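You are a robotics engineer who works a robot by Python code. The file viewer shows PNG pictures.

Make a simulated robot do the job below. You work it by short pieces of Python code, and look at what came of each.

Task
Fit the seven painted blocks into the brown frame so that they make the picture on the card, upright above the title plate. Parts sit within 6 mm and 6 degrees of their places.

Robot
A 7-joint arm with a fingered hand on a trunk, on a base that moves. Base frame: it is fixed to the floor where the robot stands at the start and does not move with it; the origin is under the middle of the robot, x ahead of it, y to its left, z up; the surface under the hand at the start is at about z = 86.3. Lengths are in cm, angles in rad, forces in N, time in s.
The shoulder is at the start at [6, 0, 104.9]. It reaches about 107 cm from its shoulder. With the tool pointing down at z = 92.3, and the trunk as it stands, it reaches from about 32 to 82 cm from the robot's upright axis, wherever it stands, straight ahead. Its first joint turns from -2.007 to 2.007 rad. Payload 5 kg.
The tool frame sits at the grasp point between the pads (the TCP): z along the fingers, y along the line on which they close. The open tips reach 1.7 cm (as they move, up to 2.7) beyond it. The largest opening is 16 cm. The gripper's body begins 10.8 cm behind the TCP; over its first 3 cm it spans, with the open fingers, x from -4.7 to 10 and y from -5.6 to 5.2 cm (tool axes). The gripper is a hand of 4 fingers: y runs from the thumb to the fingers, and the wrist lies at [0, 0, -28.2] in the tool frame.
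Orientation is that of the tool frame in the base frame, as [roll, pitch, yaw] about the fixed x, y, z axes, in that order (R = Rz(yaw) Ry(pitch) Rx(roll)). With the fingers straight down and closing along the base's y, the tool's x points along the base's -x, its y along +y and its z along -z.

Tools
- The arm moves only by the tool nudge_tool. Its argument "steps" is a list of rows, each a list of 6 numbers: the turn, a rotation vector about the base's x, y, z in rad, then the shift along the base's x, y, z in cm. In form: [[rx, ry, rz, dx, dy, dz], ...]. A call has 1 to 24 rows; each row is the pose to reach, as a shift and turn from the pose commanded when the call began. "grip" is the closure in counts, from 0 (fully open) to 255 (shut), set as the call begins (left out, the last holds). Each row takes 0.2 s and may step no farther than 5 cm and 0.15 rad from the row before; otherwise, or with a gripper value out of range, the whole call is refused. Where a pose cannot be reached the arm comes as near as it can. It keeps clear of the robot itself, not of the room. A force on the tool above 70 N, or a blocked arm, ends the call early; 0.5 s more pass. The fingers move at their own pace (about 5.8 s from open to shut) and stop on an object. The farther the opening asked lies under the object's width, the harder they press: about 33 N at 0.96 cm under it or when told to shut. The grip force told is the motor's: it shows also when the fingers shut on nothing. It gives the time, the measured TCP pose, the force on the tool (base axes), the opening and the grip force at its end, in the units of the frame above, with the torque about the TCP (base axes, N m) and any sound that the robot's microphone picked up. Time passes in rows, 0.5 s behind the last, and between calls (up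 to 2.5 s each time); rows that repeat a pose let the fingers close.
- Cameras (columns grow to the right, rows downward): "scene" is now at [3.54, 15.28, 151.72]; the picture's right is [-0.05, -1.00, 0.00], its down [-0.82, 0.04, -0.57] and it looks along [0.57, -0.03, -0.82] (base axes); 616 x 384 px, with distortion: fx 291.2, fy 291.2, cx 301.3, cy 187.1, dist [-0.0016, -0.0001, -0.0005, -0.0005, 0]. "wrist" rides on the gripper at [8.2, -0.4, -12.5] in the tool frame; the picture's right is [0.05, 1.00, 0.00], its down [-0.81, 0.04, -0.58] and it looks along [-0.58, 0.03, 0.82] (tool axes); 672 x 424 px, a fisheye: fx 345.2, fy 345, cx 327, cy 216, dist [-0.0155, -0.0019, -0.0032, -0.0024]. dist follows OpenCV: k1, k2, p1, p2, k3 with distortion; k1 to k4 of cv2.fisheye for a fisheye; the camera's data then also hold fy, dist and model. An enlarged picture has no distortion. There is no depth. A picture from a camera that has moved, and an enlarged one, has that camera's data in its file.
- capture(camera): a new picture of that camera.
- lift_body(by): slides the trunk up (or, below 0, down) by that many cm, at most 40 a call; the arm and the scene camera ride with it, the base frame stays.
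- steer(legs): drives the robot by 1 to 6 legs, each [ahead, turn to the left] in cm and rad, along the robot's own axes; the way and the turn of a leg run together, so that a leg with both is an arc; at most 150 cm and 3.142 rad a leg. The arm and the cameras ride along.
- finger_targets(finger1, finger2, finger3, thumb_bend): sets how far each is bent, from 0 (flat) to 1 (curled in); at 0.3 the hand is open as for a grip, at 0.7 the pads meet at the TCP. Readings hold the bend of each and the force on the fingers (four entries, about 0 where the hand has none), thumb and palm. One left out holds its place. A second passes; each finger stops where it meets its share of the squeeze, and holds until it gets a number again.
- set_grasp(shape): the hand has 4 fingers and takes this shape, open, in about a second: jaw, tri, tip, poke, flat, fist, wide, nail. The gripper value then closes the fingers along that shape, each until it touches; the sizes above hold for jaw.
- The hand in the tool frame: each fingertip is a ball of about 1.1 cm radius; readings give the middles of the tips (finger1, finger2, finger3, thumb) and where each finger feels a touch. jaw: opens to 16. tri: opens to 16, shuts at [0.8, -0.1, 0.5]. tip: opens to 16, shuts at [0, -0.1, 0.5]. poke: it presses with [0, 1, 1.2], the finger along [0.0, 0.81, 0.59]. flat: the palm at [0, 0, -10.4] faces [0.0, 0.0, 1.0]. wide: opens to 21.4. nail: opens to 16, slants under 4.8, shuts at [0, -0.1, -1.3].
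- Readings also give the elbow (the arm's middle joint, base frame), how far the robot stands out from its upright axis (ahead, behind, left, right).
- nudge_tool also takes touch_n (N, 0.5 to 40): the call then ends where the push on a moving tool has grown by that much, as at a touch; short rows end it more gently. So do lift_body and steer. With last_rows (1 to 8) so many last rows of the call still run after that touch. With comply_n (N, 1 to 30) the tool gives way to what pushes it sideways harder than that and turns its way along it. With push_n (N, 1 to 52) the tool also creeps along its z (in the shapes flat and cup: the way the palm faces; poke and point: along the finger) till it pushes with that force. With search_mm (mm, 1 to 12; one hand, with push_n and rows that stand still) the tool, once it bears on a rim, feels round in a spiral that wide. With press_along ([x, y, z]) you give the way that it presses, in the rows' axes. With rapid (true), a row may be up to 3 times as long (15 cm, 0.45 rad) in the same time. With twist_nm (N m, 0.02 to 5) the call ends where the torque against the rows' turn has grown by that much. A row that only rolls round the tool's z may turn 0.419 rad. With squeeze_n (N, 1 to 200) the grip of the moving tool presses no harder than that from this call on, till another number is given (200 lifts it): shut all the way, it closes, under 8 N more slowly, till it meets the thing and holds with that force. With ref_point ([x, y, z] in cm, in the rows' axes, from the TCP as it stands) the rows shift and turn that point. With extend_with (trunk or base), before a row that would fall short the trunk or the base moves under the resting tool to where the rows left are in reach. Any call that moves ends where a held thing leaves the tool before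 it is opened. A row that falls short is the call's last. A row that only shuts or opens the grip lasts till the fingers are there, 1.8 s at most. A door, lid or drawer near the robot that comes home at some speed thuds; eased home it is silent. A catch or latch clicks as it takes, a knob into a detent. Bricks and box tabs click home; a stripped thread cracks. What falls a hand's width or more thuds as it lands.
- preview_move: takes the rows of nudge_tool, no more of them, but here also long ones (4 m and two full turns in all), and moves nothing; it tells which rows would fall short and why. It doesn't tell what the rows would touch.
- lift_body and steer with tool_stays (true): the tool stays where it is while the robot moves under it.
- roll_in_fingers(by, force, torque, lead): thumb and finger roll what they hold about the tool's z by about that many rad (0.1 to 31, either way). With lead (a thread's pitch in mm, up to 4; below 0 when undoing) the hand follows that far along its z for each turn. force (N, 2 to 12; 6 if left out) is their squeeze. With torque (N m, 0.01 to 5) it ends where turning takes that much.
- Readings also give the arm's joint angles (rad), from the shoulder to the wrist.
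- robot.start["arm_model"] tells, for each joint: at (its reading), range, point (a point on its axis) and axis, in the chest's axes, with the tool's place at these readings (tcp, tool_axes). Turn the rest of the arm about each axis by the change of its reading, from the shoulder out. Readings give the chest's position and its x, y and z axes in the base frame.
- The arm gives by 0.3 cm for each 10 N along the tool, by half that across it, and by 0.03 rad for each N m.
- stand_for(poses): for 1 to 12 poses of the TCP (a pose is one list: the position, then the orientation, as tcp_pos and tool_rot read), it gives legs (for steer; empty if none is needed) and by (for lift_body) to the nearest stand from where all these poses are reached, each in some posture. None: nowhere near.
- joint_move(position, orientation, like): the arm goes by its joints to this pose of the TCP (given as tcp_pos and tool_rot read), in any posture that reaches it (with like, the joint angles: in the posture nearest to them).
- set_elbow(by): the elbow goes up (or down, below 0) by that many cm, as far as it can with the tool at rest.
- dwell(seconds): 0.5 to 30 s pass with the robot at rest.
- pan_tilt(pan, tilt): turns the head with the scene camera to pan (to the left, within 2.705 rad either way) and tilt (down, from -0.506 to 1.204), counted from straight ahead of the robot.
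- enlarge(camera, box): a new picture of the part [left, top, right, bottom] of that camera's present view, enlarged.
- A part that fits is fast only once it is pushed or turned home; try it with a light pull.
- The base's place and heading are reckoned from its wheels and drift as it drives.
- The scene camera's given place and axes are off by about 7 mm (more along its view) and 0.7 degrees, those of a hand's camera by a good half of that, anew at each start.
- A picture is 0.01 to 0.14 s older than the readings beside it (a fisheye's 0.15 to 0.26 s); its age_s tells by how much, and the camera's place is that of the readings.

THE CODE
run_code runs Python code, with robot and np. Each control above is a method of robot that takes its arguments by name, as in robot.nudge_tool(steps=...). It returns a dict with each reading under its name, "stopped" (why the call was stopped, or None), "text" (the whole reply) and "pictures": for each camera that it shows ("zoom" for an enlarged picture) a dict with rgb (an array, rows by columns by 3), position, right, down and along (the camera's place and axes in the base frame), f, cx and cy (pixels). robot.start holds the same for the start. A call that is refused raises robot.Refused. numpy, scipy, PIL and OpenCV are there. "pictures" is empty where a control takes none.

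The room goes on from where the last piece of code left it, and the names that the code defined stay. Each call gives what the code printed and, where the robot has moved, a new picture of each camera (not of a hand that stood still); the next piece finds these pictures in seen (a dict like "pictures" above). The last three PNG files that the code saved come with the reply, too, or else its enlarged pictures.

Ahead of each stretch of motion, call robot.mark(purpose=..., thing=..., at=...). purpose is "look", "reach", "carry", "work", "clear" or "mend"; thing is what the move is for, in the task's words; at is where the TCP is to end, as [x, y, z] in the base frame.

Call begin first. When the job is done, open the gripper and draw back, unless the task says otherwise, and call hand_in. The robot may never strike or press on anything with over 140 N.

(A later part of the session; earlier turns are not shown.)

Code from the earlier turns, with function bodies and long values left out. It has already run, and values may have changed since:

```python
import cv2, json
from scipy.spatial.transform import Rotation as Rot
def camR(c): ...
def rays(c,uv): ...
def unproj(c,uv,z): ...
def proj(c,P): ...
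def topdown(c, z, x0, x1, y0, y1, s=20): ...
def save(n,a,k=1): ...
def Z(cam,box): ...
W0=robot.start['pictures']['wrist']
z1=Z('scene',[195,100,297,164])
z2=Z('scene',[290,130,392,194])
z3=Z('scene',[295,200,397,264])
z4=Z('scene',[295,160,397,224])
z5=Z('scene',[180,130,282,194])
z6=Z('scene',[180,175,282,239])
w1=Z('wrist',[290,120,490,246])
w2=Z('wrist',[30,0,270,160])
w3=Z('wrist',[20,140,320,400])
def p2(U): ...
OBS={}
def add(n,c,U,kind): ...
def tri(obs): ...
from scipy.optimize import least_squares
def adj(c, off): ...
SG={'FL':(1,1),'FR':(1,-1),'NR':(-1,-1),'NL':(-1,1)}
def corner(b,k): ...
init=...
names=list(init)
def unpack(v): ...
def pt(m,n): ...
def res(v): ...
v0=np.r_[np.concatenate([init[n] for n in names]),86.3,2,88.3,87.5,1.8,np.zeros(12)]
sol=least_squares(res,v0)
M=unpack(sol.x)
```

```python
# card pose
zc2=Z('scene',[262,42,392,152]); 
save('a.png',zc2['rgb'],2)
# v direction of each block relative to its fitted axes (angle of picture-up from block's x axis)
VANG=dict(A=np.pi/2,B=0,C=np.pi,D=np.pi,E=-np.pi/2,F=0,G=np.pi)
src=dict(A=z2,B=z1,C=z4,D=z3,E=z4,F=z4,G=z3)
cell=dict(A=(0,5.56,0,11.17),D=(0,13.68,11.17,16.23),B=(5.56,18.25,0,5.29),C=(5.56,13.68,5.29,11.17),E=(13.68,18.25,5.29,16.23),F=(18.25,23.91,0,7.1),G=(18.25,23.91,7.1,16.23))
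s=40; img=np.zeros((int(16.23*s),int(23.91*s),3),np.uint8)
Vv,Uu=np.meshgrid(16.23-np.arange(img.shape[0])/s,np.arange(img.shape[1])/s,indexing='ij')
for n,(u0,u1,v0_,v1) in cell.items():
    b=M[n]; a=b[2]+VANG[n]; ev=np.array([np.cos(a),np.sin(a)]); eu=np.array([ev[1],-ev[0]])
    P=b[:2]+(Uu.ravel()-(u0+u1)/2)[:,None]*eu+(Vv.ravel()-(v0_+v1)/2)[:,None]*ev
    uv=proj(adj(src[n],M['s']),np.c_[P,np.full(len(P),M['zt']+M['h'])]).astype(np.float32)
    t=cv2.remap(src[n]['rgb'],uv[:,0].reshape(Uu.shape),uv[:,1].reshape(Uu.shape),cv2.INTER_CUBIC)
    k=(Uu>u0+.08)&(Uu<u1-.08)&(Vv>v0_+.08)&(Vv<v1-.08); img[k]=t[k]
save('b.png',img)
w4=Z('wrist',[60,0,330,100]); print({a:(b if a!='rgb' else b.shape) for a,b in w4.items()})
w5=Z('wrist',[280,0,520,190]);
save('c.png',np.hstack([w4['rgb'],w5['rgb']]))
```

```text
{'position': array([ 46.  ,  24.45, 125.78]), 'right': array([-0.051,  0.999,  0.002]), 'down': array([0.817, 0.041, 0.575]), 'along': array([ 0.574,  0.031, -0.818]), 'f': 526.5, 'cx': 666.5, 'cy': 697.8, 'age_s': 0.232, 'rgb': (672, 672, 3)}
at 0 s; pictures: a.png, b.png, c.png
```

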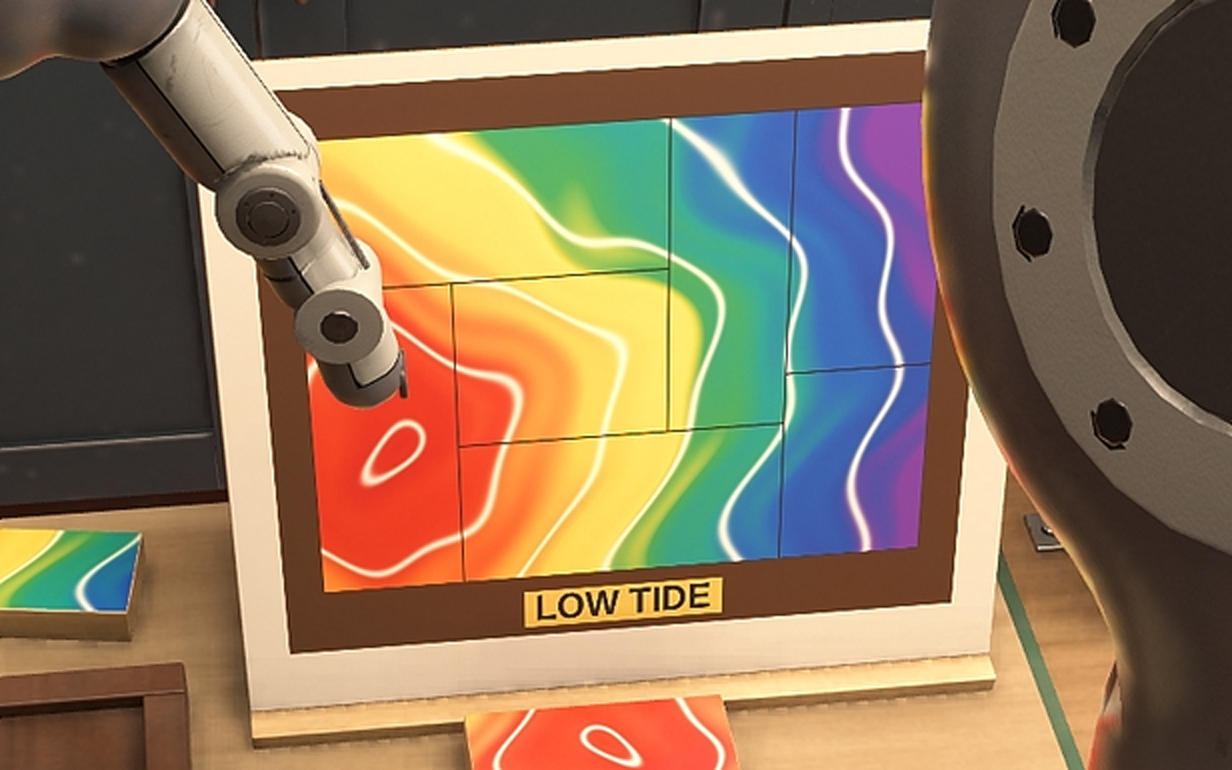

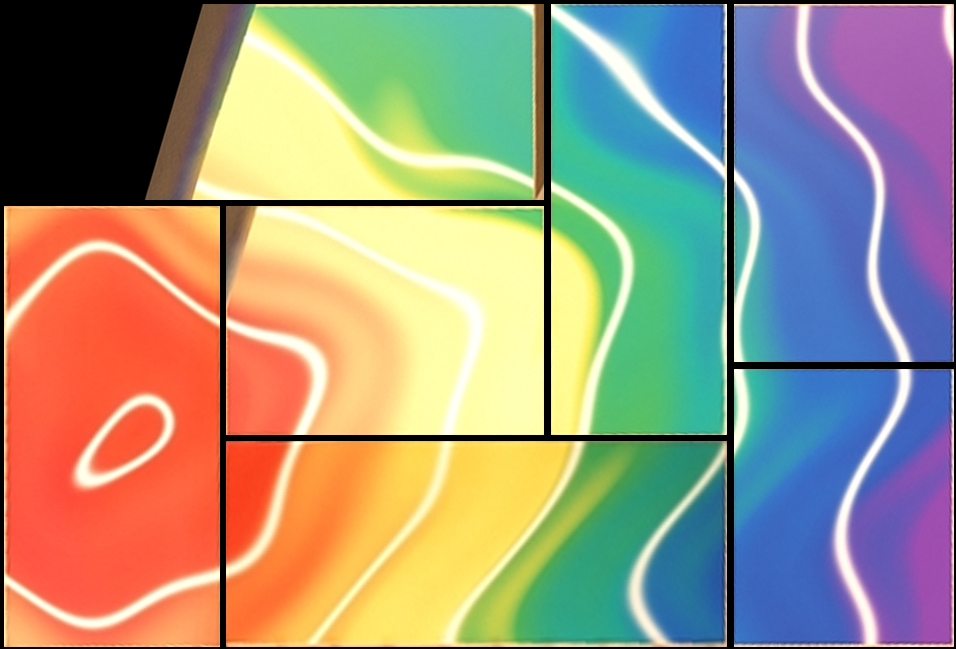

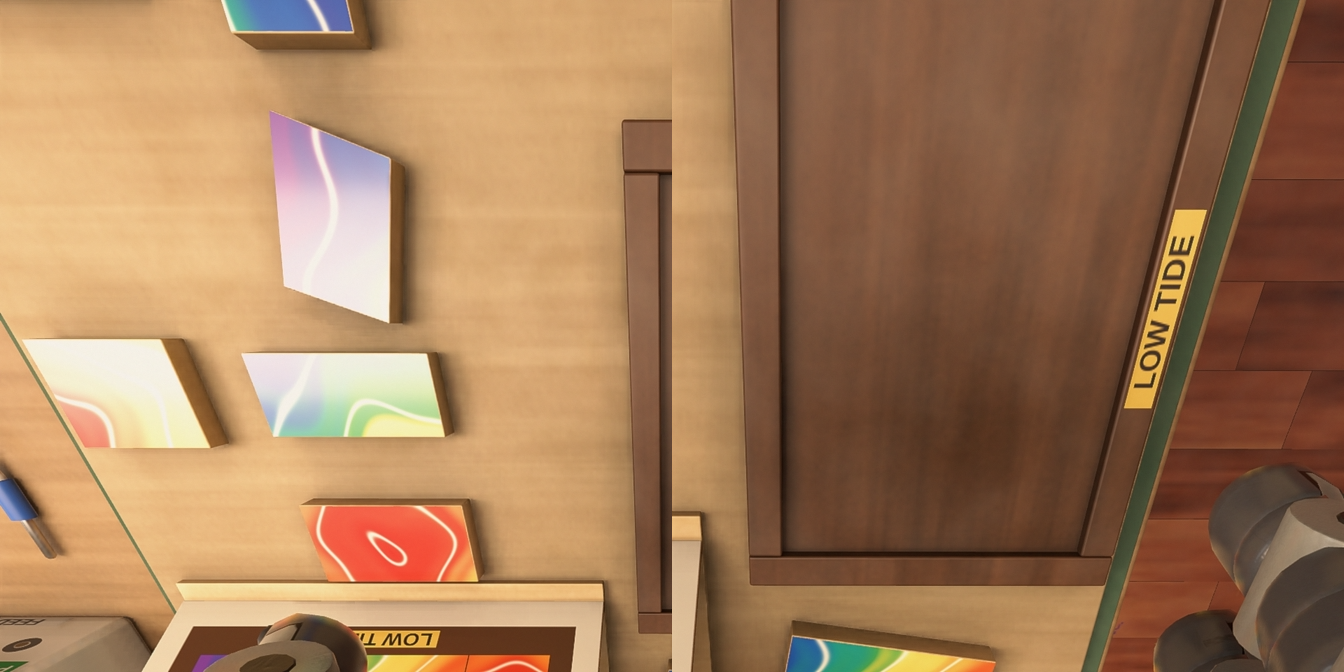

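```python
sa=adj(zc2,M['s']); wa=adj(w3,M['w'])
for n,a,b in [('stand L',(252,737),(1256,215)),('stand R',(996,678),(549,215)),('brown BL',(290,653),(1211,288)),('brown BR',(951,602),(577,287)),('pic BL',(325,592),(1168,335)),('AD',(452,284),(975,603))]:
    print(n,*tri([(sa,p2(a)),(wa,p2(b))]))
P1=tri([(sa,p2((290,653))),(wa,p2((1211,288)))])[0];P2=tri([(sa,p2((951,602))),(wa,p2((577,287)))])[0];P3=tri([(sa,p2((452,284))),(wa,p2((975,603)))])[0]
nn=np.cross(P2-P1,P3-P1); nn/=np.linalg.norm(nn); print(nn)
for U in [(1210,858),(202,856)]:
    d=rays(wa,p2(U))[0]; print('card top',wa['position']+d*((P1-wa['position'])@nn)/(d@nn))
R0=np.diag([-1.,1,-1])
def Rpsi(psi): return Rot.from_euler('z',psi).as_matrix()@R0
cur_p=np.array(robot.start['tcp_pos']); 
def prev(lst):
    rows=[[0,0,psi]+list(np.array(p)-cur_p) for psi,p in lst]
    try: print(robot.preview_move(steps=rows)['text'])
    except robot.Refused as e: print('ref',e)
h=np.pi/2; t=0.052
prev([(-h+t,[33,-7,100]),(-h+t,[33,-7,89.5]),(-h+t,[33,-7,96]),(t,[57,27,96]),(t,[57,27,91]),(t,[57,27,96]),(t,[51.4,-8.5,96]),(t,[51.4,-8.5,89.5]),(t,[51.4,-8.5,96]),(h+t,[54,32.5,96]),(h+t,[54,32.5,91])])
prev([(-.1,[72.4,31.8,96]),(-.1,[72.4,31.8,89]),(-.1,[72.4,31.8,96]),(-h+t,[51.3,38,96]),(-h+t,[51.3,38,91])])
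prev([(t,[59.8,5.7,100]),(t,[59.8,5.7,89]),(t,[59.8,5.7,96]),(-h+t,[55,20,96]),(-2*h+t,[60.5,35.5,96]),(-2*h+t,[60.5,35.5,91])])
prev([(-h+t,[31.8,6.8,100]),(-h+t,[31.8,6.8,89.5]),(-h+t,[31.8,6.8,96]),(t,[42.5,28.5,96]),(t,[42.5,28.5,91])])
```

```text
stand L [62.307 20.403 87.77 ] 0.006050669511900026
stand R [ 64.151 -12.02   87.52 ] 0.028415770505470086
brown BL [64.911 18.588 90.07 ] 0.0188765166585643
brown BR [66.422 -9.994 89.999] 0.002189583558342473
pic BL [66.118 16.974 92.331] 0.010656945350344026
AD [ 71.627  11.375 103.054] 0.02728638711010462
[-0.898 -0.049  0.437]
card top [ 74.775  20.98  110.58 ]
card top [ 76.514 -11.713 110.523]
every row is in reach
fingertips at the last pose, as now bent (base frame): [[45.0, 29.1, 90.1], [44.9, 32.1, 90.1], [44.7, 35.1, 90.1], [63.0, 33.0, 90.4]]
every row is in reach
fingertips at the last pose, as now bent (base frame): [[60.0, 41.5, 90.1], [60.1, 38.5, 90.1], [60.3, 35.5, 90.1], [42.0, 37.6, 90.4]]
every row is in reach
fingertips at the last pose, as now bent (base frame): [[63.8, 26.7, 90.1], [60.8, 26.6, 90.1], [57.8, 26.4, 90.1], [59.9, 44.7, 90.4]]
would fall short: row 2 (row 2: joint 4 at its end (1 is at the shoulder); short by 0.6 cm and 0.0 rad; another posture of the arm reaches the last pose; with extend_with the robot looks for a place from which the rows are in reach)
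fingertips at the last pose, as now bent (base frame): [[38.9, 37.4, 90.1], [41.9, 37.5, 90.1], [44.9, 37.7, 90.1], [42.8, 19.4, 90.4]]
at 0 s; pictures: scene, wrist
```

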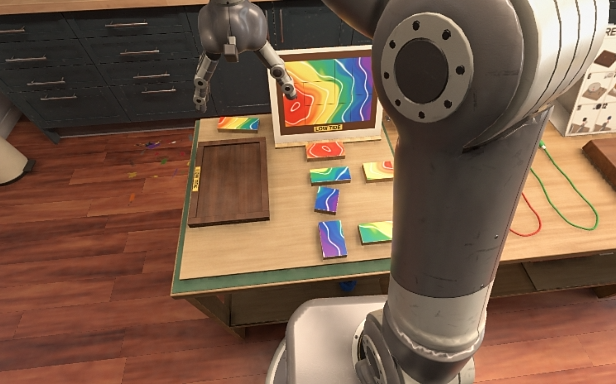

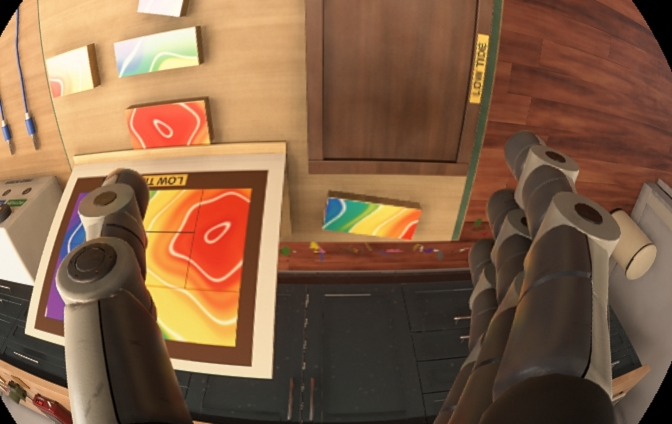

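```python
CMD={'p':np.array(robot.start['tcp_pos'],float),'R':R0.copy()}
LOG=[]
def Rm(r): return Rot.from_euler('xyz',r['tool_rot']).as_matrix()
def cnt(w): return int(round(255*(1-w/16)))
def show(r):
    print('t',r['clock'],'stop',r['stopped'],'tcp',r['tcp_pos'],'cmd',CMD['p'],'drot',Rot.from_matrix(Rm(r)@CMD['R'].T).as_rotvec())
    print(' F',r['ft_force'],'T',r['wrist_torque'],'w',r['gripper_width'],'ff',r['finger_force'],r['finger forces'],'tips',r['fingertips'])
    ex={k:v for k,v in r.items() if k not in robot.start}
    if ex: print(' extra',ex)
def sstep(x): x=np.clip(x,0,1); return x*x*(3-2*x)
def plan(pts,R1=None,win=(0,1),vmax=4.0,wmax=0.13,rad=4.0,nmin=3):
    P=[CMD['p']]+[np.array(p,float) for p in pts]; Q=[P[0]]
    for i in range(1,len(P)-1):
        a,b,c=P[i-1],P[i],P[i+1]; la,lc=np.linalg.norm(a-b),np.linalg.norm(c-b)
        ra=min(rad,la*(0.6 if i==1 else .5)); rc=min(rad,lc*(0.6 if i==len(P)-2 else .5))
        A_=b+(a-b)/la*ra; C_=b+(c-b)/lc*rc
        for t in np.linspace(0,1,12): Q.append((1-t)**2*A_+2*t*(1-t)*b+t*t*C_)
    Q.append(P[-1]); Q=np.array(Q); L=np.r_[0,np.cumsum(np.linalg.norm(np.diff(Q,axis=0),axis=1))]+np.arange(len(Q))*1e-9
    rv=np.zeros(3) if R1 is None else Rot.from_matrix(R1@CMD['R'].T).as_rotvec()
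    for n in range(nmin,80):
        t=np.linspace(0,1,400); v=np.minimum(1,np.minimum(t,1-t)/0.25); c=np.cumsum(v); c=(c-c[0])/(c[-1]-c[0])
        s=np.interp(np.arange(n+1)/n,t,c)
        pos=np.array([np.interp(s*L[-1],L,Q[:,k]) for k in range(3)]).T-P[0]
        f=np.clip((s-win[0])/(win[1]-win[0]),0,1)
        if np.linalg.norm(np.diff(pos,axis=0),axis=1).max()<=vmax and np.diff(f).max()*np.linalg.norm(rv)<=wmax: break
    return np.c_[f[:,None]*rv,pos][1:]
def run(rows,**kw):
    rows=np.array(rows,float)
    r=robot.nudge_tool(steps=[[float(x) for x in q] for q in rows],**kw)
    if r['stopped']:
        CMD['p']=np.array(r['tcp_pos'],float); CMD['R']=Rot.from_rotvec(rows[-1,:3]).as_matrix()@CMD['R']; print('STOPPED',r['text'])
    else:
        CMD['p']=CMD['p']+rows[-1,3:]; CMD['R']=Rot.from_rotvec(rows[-1,:3]).as_matrix()@CMD['R']
    LOG.append((r,CMD['p'].copy(),CMD['R'].copy())); show(r); return r
tgt=[33.0,-6.9,95.0]
rows=plan([[34,-5,101],tgt],Rpsi(-np.pi/2+0.052),win=(0,0.95)); print(len(rows))
print(robot.preview_move(steps=rows.tolist())['text'])
robot.mark(purpose='reach',thing='green-yellow block',at=[33.0,-6.9,89.7])
r=run(rows,grip=cnt(7.6)); print(r['text'])
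```

```text
17
every row is in reach
fingertips at the last pose, as now bent (base frame): [[41.7, -3.4, 94.1], [41.8, -6.4, 94.1], [42.0, -9.4, 94.1], [23.7, -7.3, 94.4]]
t 7.7 stop None tcp [32.88, -6.9, 94.99] cmd [33.  -6.9 95. ] drot [ 0.003 -0.005 -0.005]
 F [-1.0, -0.6, 0.3] T [-0.02, -0.01, 0.01] w 7.53 ff 0.0 [0.0, 0.0, 0.0, 0.0, 0.1, 0.1] tips [[2.99, 4.81, 0.63], [-0.01, 4.8, 0.65], [-2.99, 4.8, 0.59], [-0.01, -5.08, 0.37]]
 extra {"joints allow a turn about the tool's z of": [5.934, -1.92]}
clock: 7.7
tcp_pos: [32.88, -6.9, 94.99]
tool_rot: [3.136, -0.003, 1.618]
ft_force: [-1.0, -0.6, 0.3]
wrist_torque: [-0.02, -0.01, 0.01]
gripper_width: 7.53
finger_force: 0.0
shape: jaw
bend: [0.51, 0.51, 0.51, 0.51]
finger forces: [0.0, 0.0, 0.0, 0.0, 0.1, 0.1]
fingertips: [[2.99, 4.81, 0.63], [-0.01, 4.8, 0.65], [-2.99, 4.8, 0.59], [-0.01, -5.08, 0.37]]
joint angles: [-1.424, 0.864, -2.119, 2.505, 0.316, 1.52, -1.656]
elbow: [13.41, 27.58, 131.59]
joints allow a turn about the tool's z of: [5.934, -1.92]
trunk travel left (down, up): [-65.8, 33.2]
robot x, y, heading: [-0.1, 0.09, -0.005]
stands out: [41.7, 30.2, 35.8, 34.5]
chest position: [1.32, 0.02, 105.25]
chest axes: [[0.9999, 0.0, -0.0121], [0.0, 1.0, 0.0], [0.0121, 0.0, 0.9999]]
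head pan, tilt: [-0.051, 0.956]
at 8 s; pictures: scene, wrist
```

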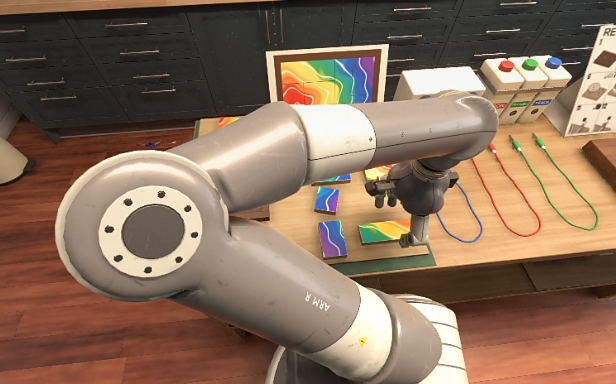

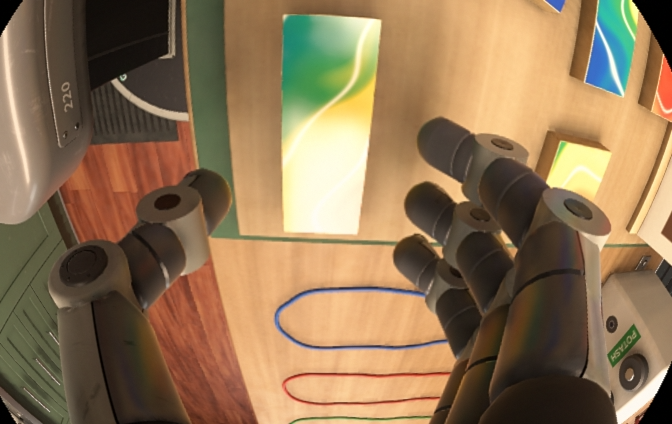

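```python
V1=seen
v1a=Z('wrist',[210,0,460,250]); v1b=Z('wrist',[500,0,672,210]); s1a=Z('scene',[310,195,440,275])
save('a.png',v1a['rgb'],2); save('b.png',v1b['rgb'],2); save('c.png',s1a['rgb'],2)
for w in (v1a,s1a): print({a:(b if a!='rgb' else b.shape) for a,b in w.items()})
Rt=Rm(r); print(Rt.T@(v1a['position']-r['tcp_pos']), camR(v1a)@Rt)
Rt=Rm(robot.start); print(Rt.T@(W0['position']-robot.start['tcp_pos']), camR(W0)@Rt)
```

```text
{'position': array([ 31.95,   1.32, 107.52]), 'right': array([0.995, 0.099, 0.004]), 'down': array([ 0.078, -0.815,  0.574]), 'along': array([ 0.06 , -0.571, -0.819]), 'f': 749.1, 'cx': 311.8, 'cy': 589.4, 'age_s': 0.232, 'rgb': (672, 672, 3)}
{'position': array([  3.53,  15.27, 151.78]), 'right': array([-0.051, -0.999,  0.001]), 'down': array([-0.823,  0.042, -0.566]), 'along': array([ 0.565, -0.029, -0.824]), 'f': 1377.7, 'cx': -41.2, 'cy': -34.5, 'age_s': 0.082, 'rgb': (385, 616, 3)}
[  8.292  -0.471 -12.508] [[ 0.052  0.999  0.001]
 [-0.816  0.043 -0.577]
 [-0.576  0.029  0.817]]
[  8.097  -0.373 -12.455] [[ 0.052  0.999 -0.003]
 [-0.815  0.041 -0.578]
 [-0.577  0.032  0.816]]
at 8 s; pictures: a.png, b.png, c.png
```

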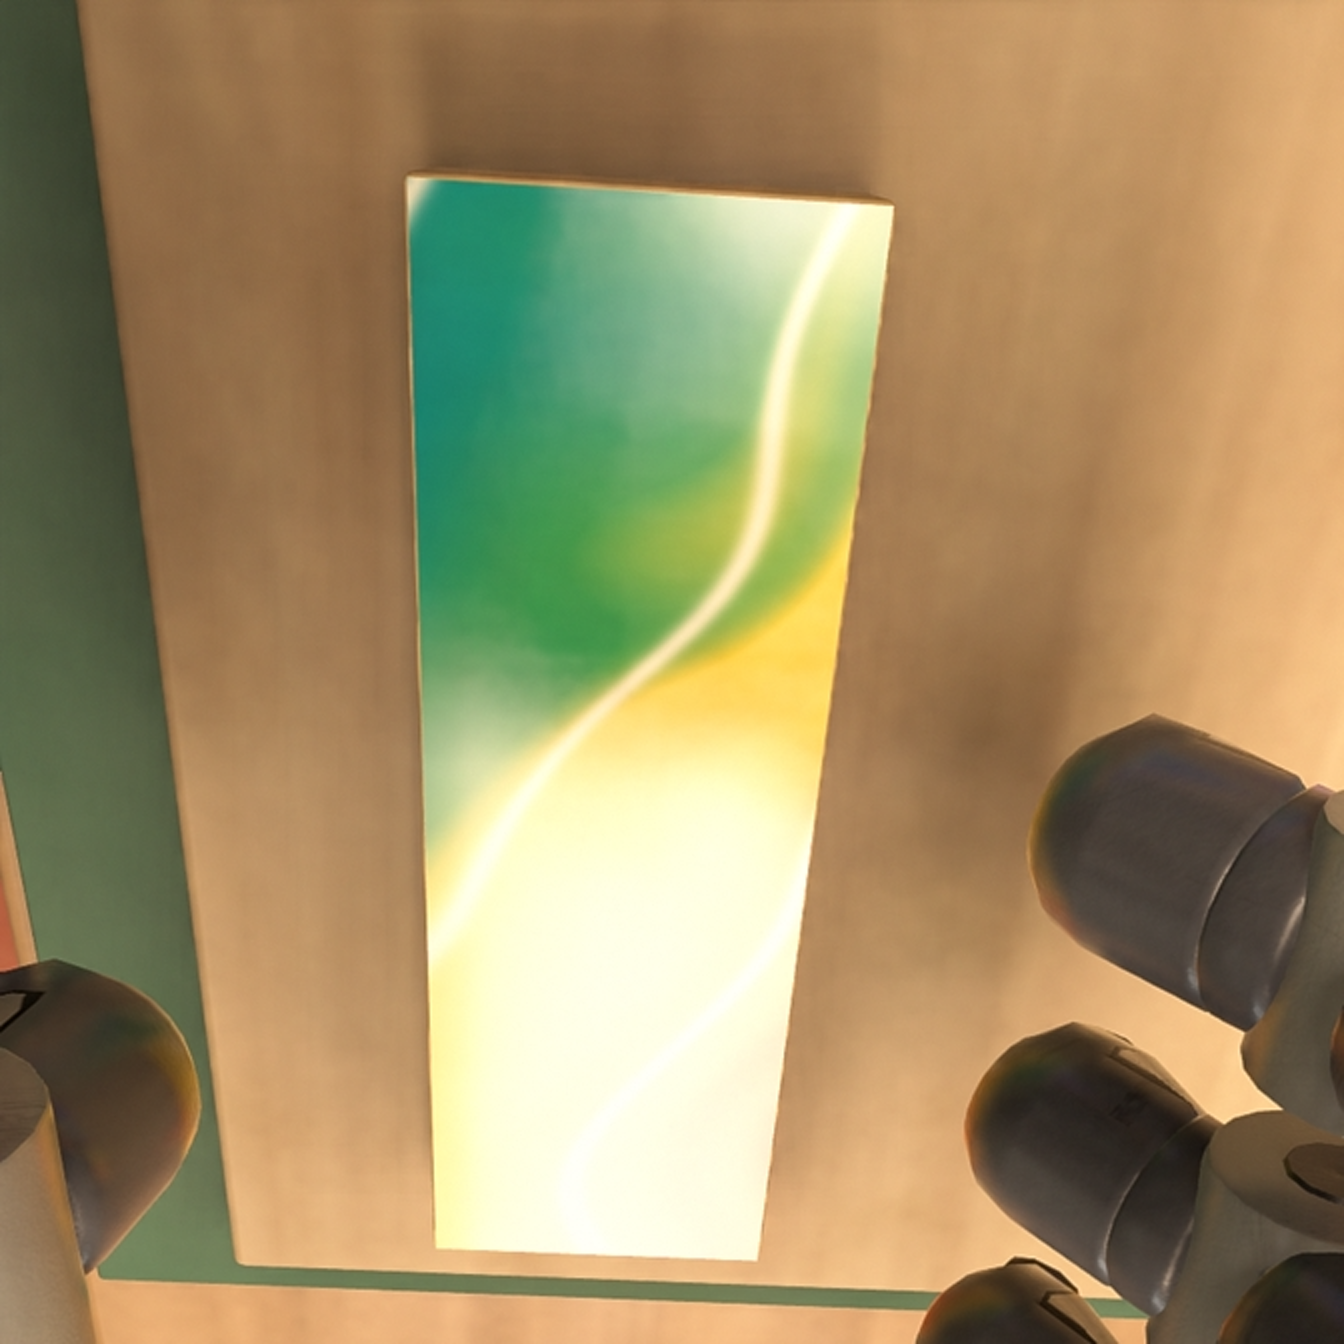

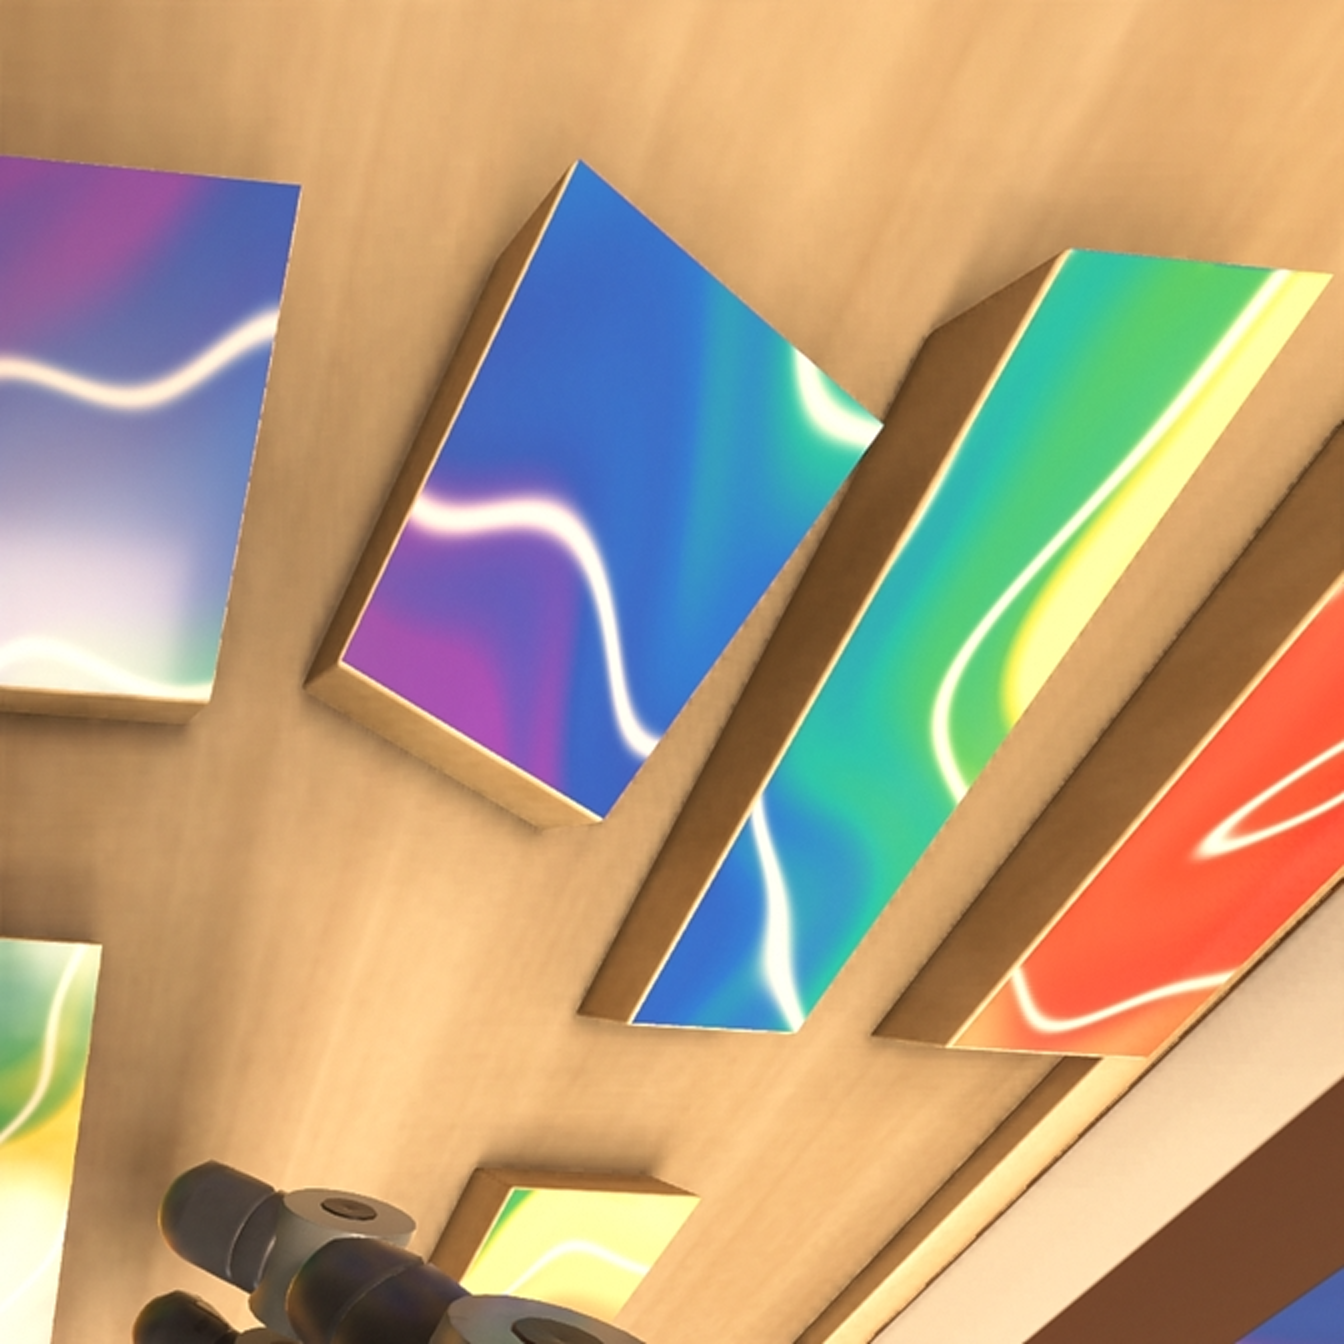

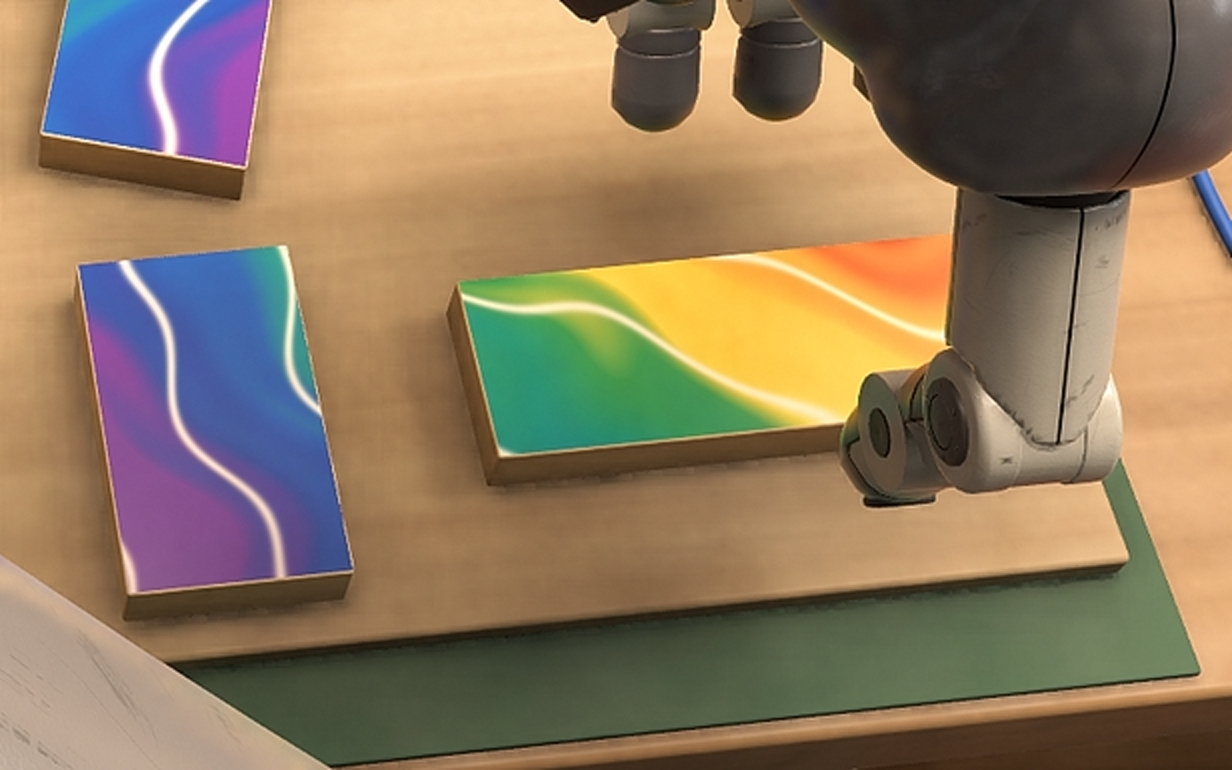

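```python
for n,U in dict(D_NL=(406,177),D_FL=(894,205),D_FR=(757,1261),D_NR=(436,1248)).items(): add(n,v1a,U,'w')
for n,U in dict(G_FL=(301,185),G_FR=(210,702),F_NL=(579,159),F_FL=(883,425),F_FR=(602,821),F_NR=(339,662),F_NRb=(304,686),E_NL=(1069,249),E_FL=(1333,273),E_FR=(798,1033),E_NR=(631,1023),E_NRb=(578,1014),E_NLb=(932,332),A_NR=(947,1047),A_NRb=(872,1035),A_FR=(1146,1057),C_NL=(512,1188),C_FL=(700,1195),C_NLb=(478,1168),D_FL=(102,944)).items(): add(n,v1b,U,'w')
sol=least_squares(res,sol.x); M=unpack(sol.x)
for k,v in M.items(): print(k,v)
print(np.sqrt(np.mean(sol.fun**2)),np.abs(sol.fun).max())
cov=np.linalg.inv(sol.jac.T@sol.jac); print(np.sqrt(np.diag(cov))[-17:])
def drawtips(c,r,off,k=2,rad=(1.1,1.1,1.1,1.25)):
    im=cv2.resize(c['rgb'],None,fx=k,fy=k,interpolation=cv2.INTER_CUBIC); ca=adj(c,off); p,R=toolpose(c)
    for t,ra in zip(r['fingertips'],rad):
        P=p+R@np.array(t); d=P-ca['position']; d/=np.linalg.norm(d); a=np.cross(d,[0,0,1.]); a/=np.linalg.norm(a); b=np.cross(d,a)
        th=np.linspace(0,2*np.pi,60); uv=proj(ca,P+ra*(np.cos(th)[:,None]*a+np.sin(th)[:,None]*b))
        cv2.polylines(im,[np.int32(((uv+.5)*k-.5)*16)],True,(0,255,0),1,cv2.LINE_AA,4)
    return im
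CAM_T=np.array([8.2,-0.42,-12.48]); CAM_R=np.array([[0.052,0.999,-0.001],[-0.8155,0.042,-0.5775],[-0.5765,0.0305,0.8165]]); U_,_,V_=np.linalg.svd(CAM_R); CAM_R=U_@V_
def toolpose(c):
    Rc=camR(c); U,_,Vt=np.linalg.svd(Rc); Rc=U@Vt
    R=Rc.T@CAM_R; return np.array(c['position'])-R@CAM_T,R
print(toolpose(v1a)[0],toolpose(W0)[0])
v1c=Z('wrist',[150,30,520,400])
save('a.png',drawtips(v1c,r,M['w']))
```

```text
A [59.373  6.532  0.051  5.301 10.806]
B [71.715 32.116 -0.1    5.039 12.291]
C [51.114 -7.365  0.051  5.579  7.802]
D [33.064 -5.794  0.05   4.803 13.297]
E [50.449  6.067  0.052  4.311 10.576]
F [42.718  7.693 -0.252  6.787  5.402]
G [31.898  7.633  0.05   8.799  5.399]
I [51.301 32.824  0.051 23.572 16.07 ]
zt 87.53357655964346
h 1.7023368691715632
zf 89.39244676166878
zfl 88.7640410520507
bw 1.7512658402096928
s [ 0.002 -0.002  0.005 -0.884 -0.021 -0.142]
w [-0.004 -0.001 -0.002  0.43  -0.397  0.517]
0.6588121310141921 3.375011640283674
[0.284 0.014 0.293 0.298 0.026 0.002 0.003 0.003 0.13  0.196 0.262 0.001 0.003 0.003 0.091 0.162 0.224]
[32.794 -6.801 95.01 ] [ 54.168  24.872 113.279]
at 8 s; pictures: a.png
```

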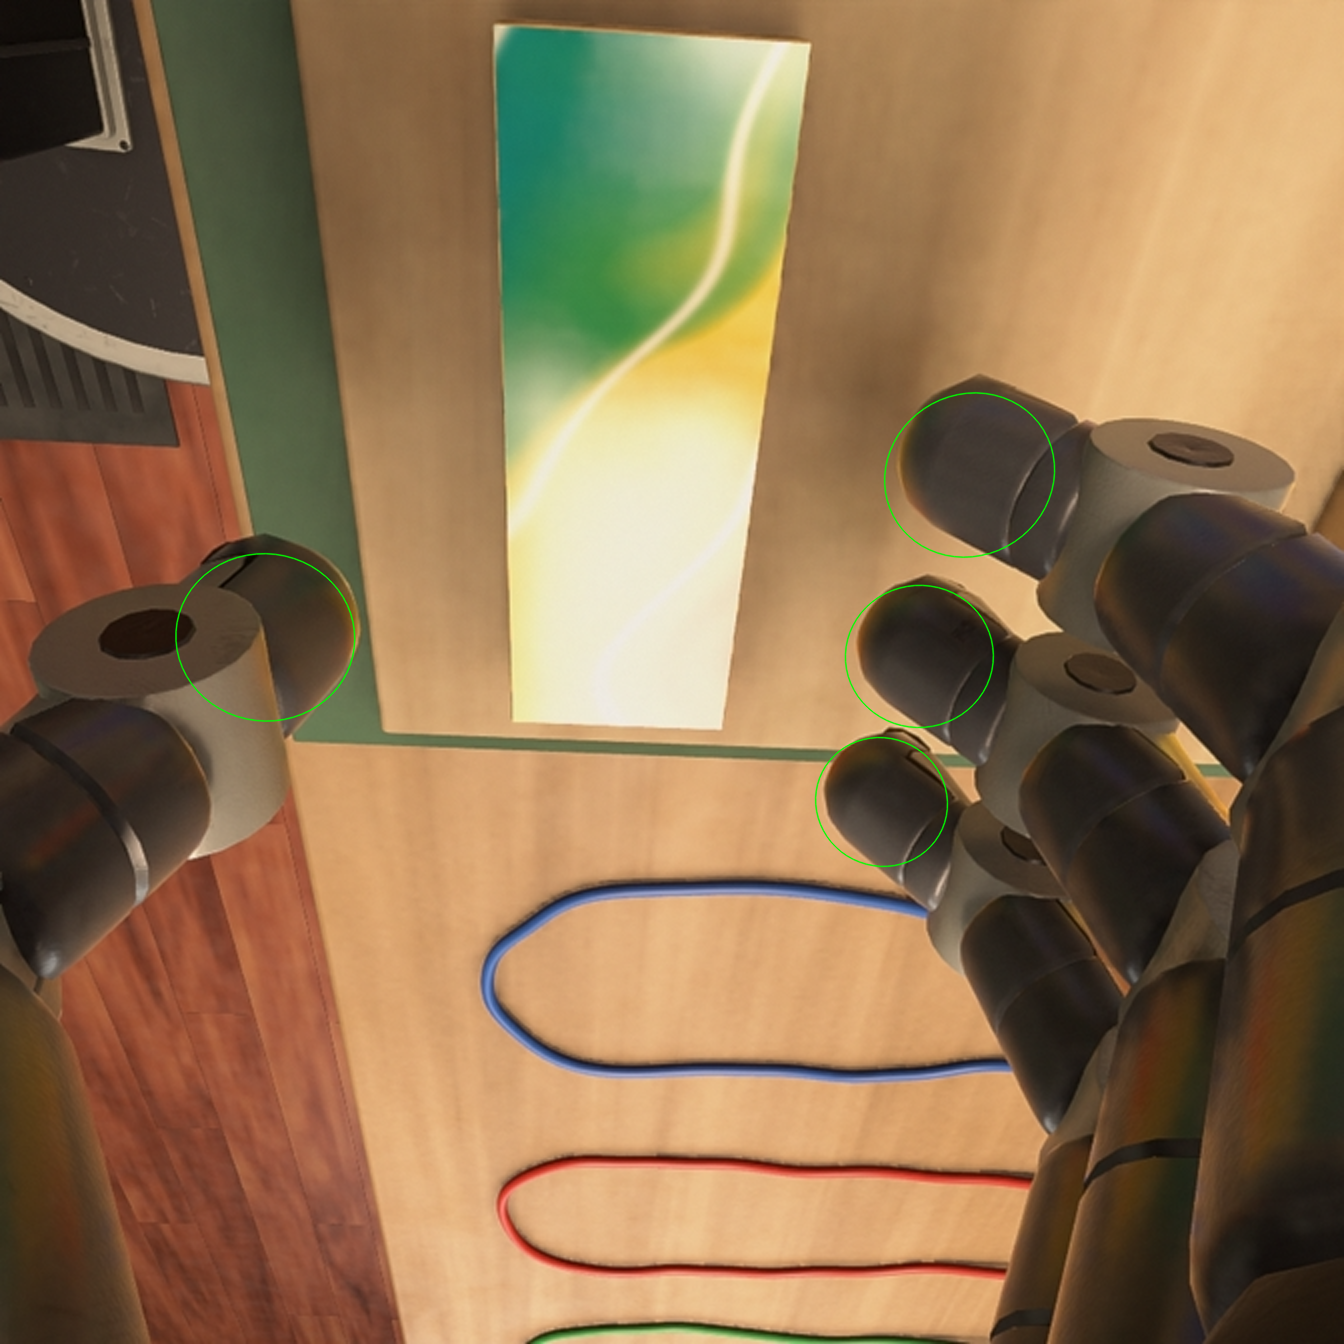

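```python
DIM=dict(A=(5.3,10.8),B=(5.0,12.3),C=(5.6,7.8),D=(4.8,13.3),E=(4.3,10.6),F=(6.8,5.4),G=(8.8,5.4))
r1=r
TIPOBS=[]
p_,R_=toolpose(v1c)
for i,U in enumerate([(980,461),(927,647),(887,795),(272,621)]): TIPOBS.append((v1c,p2(U),'w',p_+R_@np.array(r1['fingertips'][i])))
for i,U in enumerate([(655.5,87),(777.5,76)]): TIPOBS.append((s1a,p2(U),'s',p_+R_@np.array(r1['fingertips'][i])))
def res(v):
    m=unpack(v); r=[]
    for n,o in OBS.items():
        P=pt(m,n)
        for c,uv,kind in o: r+=list((proj(adj(c,m[kind]),P)[0]-uv)/(1.5 if (n[0] in 'OI' or n[-1]=='b') else 0.6))
    for c,uv,kind,P in TIPOBS: r+=list((proj(adj(c,m[kind]),P)[0]-uv)/3)
    r+=list(m['s'][:3]/0.008)+list(m['s'][3:]/[.5,.5,.8])+list(m['w'][:3]/0.005)+list(m['w'][3:]/[.3,.3,.4])
    for n,d in DIM.items(): r+=list((m[n][3:]-d)/0.02)
    return np.array(r)
sol=least_squares(res,sol.x); M=unpack(sol.x)
for k,v in M.items(): print(k,v)
print(np.sqrt(np.mean(sol.fun**2)),np.abs(sol.fun).max(), sol.fun[-38:-26])
cov=np.linalg.inv(sol.jac.T@sol.jac); print(np.sqrt(np.diag(cov))[-17:])
save('a.png',drawtips(v1c,r1,M['w']))
```

```text
A [59.331  6.359  0.047  5.297 10.805]
B [71.791 31.88  -0.103  5.012 12.29 ]
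C [50.993 -7.499  0.046  5.594  7.803]
D [32.943 -5.844  0.045  4.806 13.305]
E [50.398  5.941  0.048  4.306 10.59 ]
F [42.671  7.604 -0.256  6.793  5.408]
G [31.847  7.595  0.046  8.798  5.405]
I [51.38  32.709  0.047 23.577 16.078]
zt 87.68722102857191
h 1.7067304561456584
zf 89.54947713452756
zfl 88.92157660197115
bw 1.7523077224097146
s [ 0.002  0.001  0.009 -0.991 -0.133 -0.321]
w [-0.004 -0.004  0.002  0.343 -0.265  0.395]
0.6205411012243093 2.980724705796831 [-1.235  0.98  -0.542 -0.029 -0.037 -0.537  1.236  1.557 -0.009  0.348 -0.405  0.457]
[0.085 0.022 0.112 0.126 0.026 0.002 0.001 0.001 0.085 0.124 0.08  0.001 0.001 0.001 0.031 0.044 0.068]
at 8 s; pictures: a.png
```

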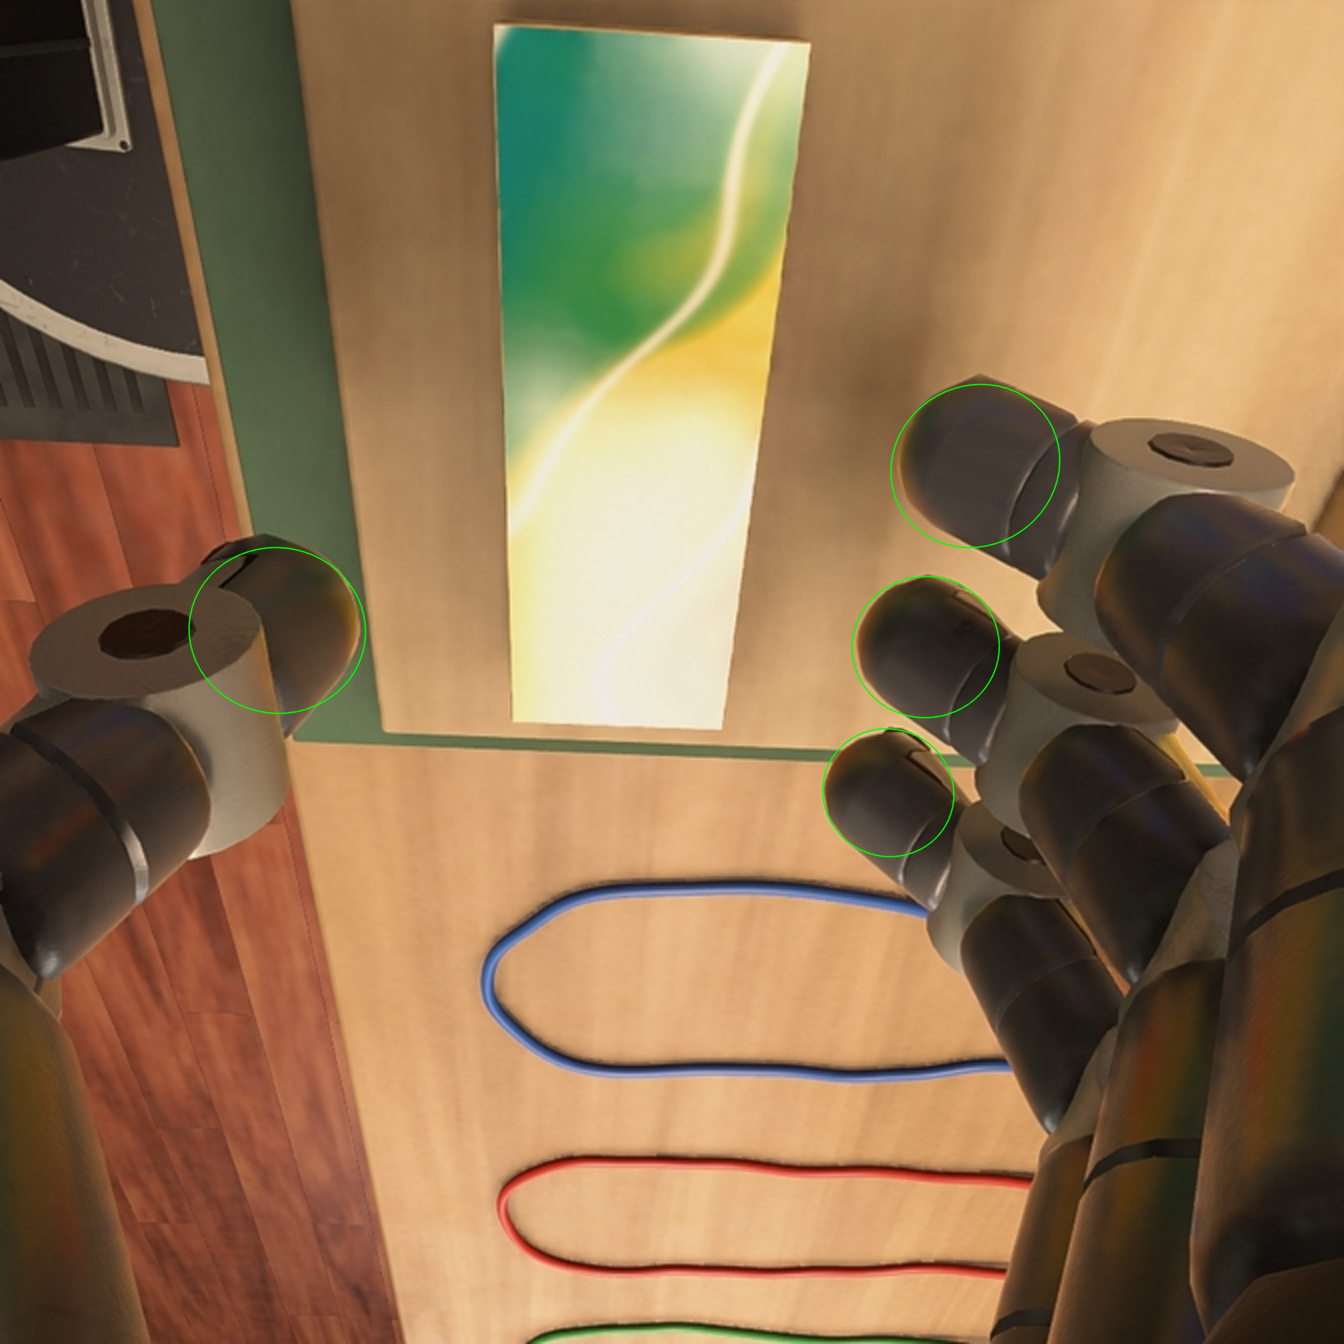

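```python
def Rz(a): return Rot.from_euler('z',a).as_matrix()
def rv(v): return Rot.from_rotvec(v).as_matrix()
def vr(R): return Rot.from_matrix(R).as_rotvec()
p_,R_=toolpose(v1a)
print(vr(R_@CMD['R'].T))
goal=np.r_[M['D'][:2],89.57]; Rg=Rpsi(-np.pi/2+M['D'][2])
tg=CMD['p']+goal-p_
rows=plan([[tg[0],tg[1],92.5],tg],rv(0.7*vr(Rg@R_.T))@CMD['R'],vmax=1.4,rad=2); print(len(rows))
print(robot.preview_move(steps=rows.tolist())['text'])
r=run(rows)
v2=Z('wrist',[150,0,520,330]); print(toolpose(v2)[0],vr(toolpose(v2)[1]@Rg.T))
s2=Z('scene',[345,200,435,256])
save('a.png',drawtips(v2,r,M['w'])); save('b.png',s2['rgb'],2)
```

```text
[ 0.004 -0.003 -0.005]
6
every row is in reach
fingertips at the last pose, as now bent (base frame): [[37.7, -2.7, 88.8], [37.8, -5.7, 88.8], [38.0, -8.6, 88.8], [27.9, -6.1, 89.0]]
t 9.1 stop None tcp [32.9, -5.97, 89.5] cmd [33.148 -5.943 89.56 ] drot [-0.002  0.001 -0.002]
 F [-0.3, 0.1, 0.3] T [-0.01, 0.02, 0.01] w 7.53 ff 0.0 [0.0, 0.1, 0.0, 0.0, 0.0, 0.0] tips [[2.99, 4.81, 0.63], [-0.01, 4.8, 0.65], [-2.99, 4.8, 0.59], [-0.01, -5.08, 0.37]]
 extra {"joints allow a turn about the tool's z of": [5.934, -2.094]}
[32.921 -5.831 89.611] [-0.004  0.004  0.003]
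at 9 s; pictures: scene, wrist, a.png, b.png
```

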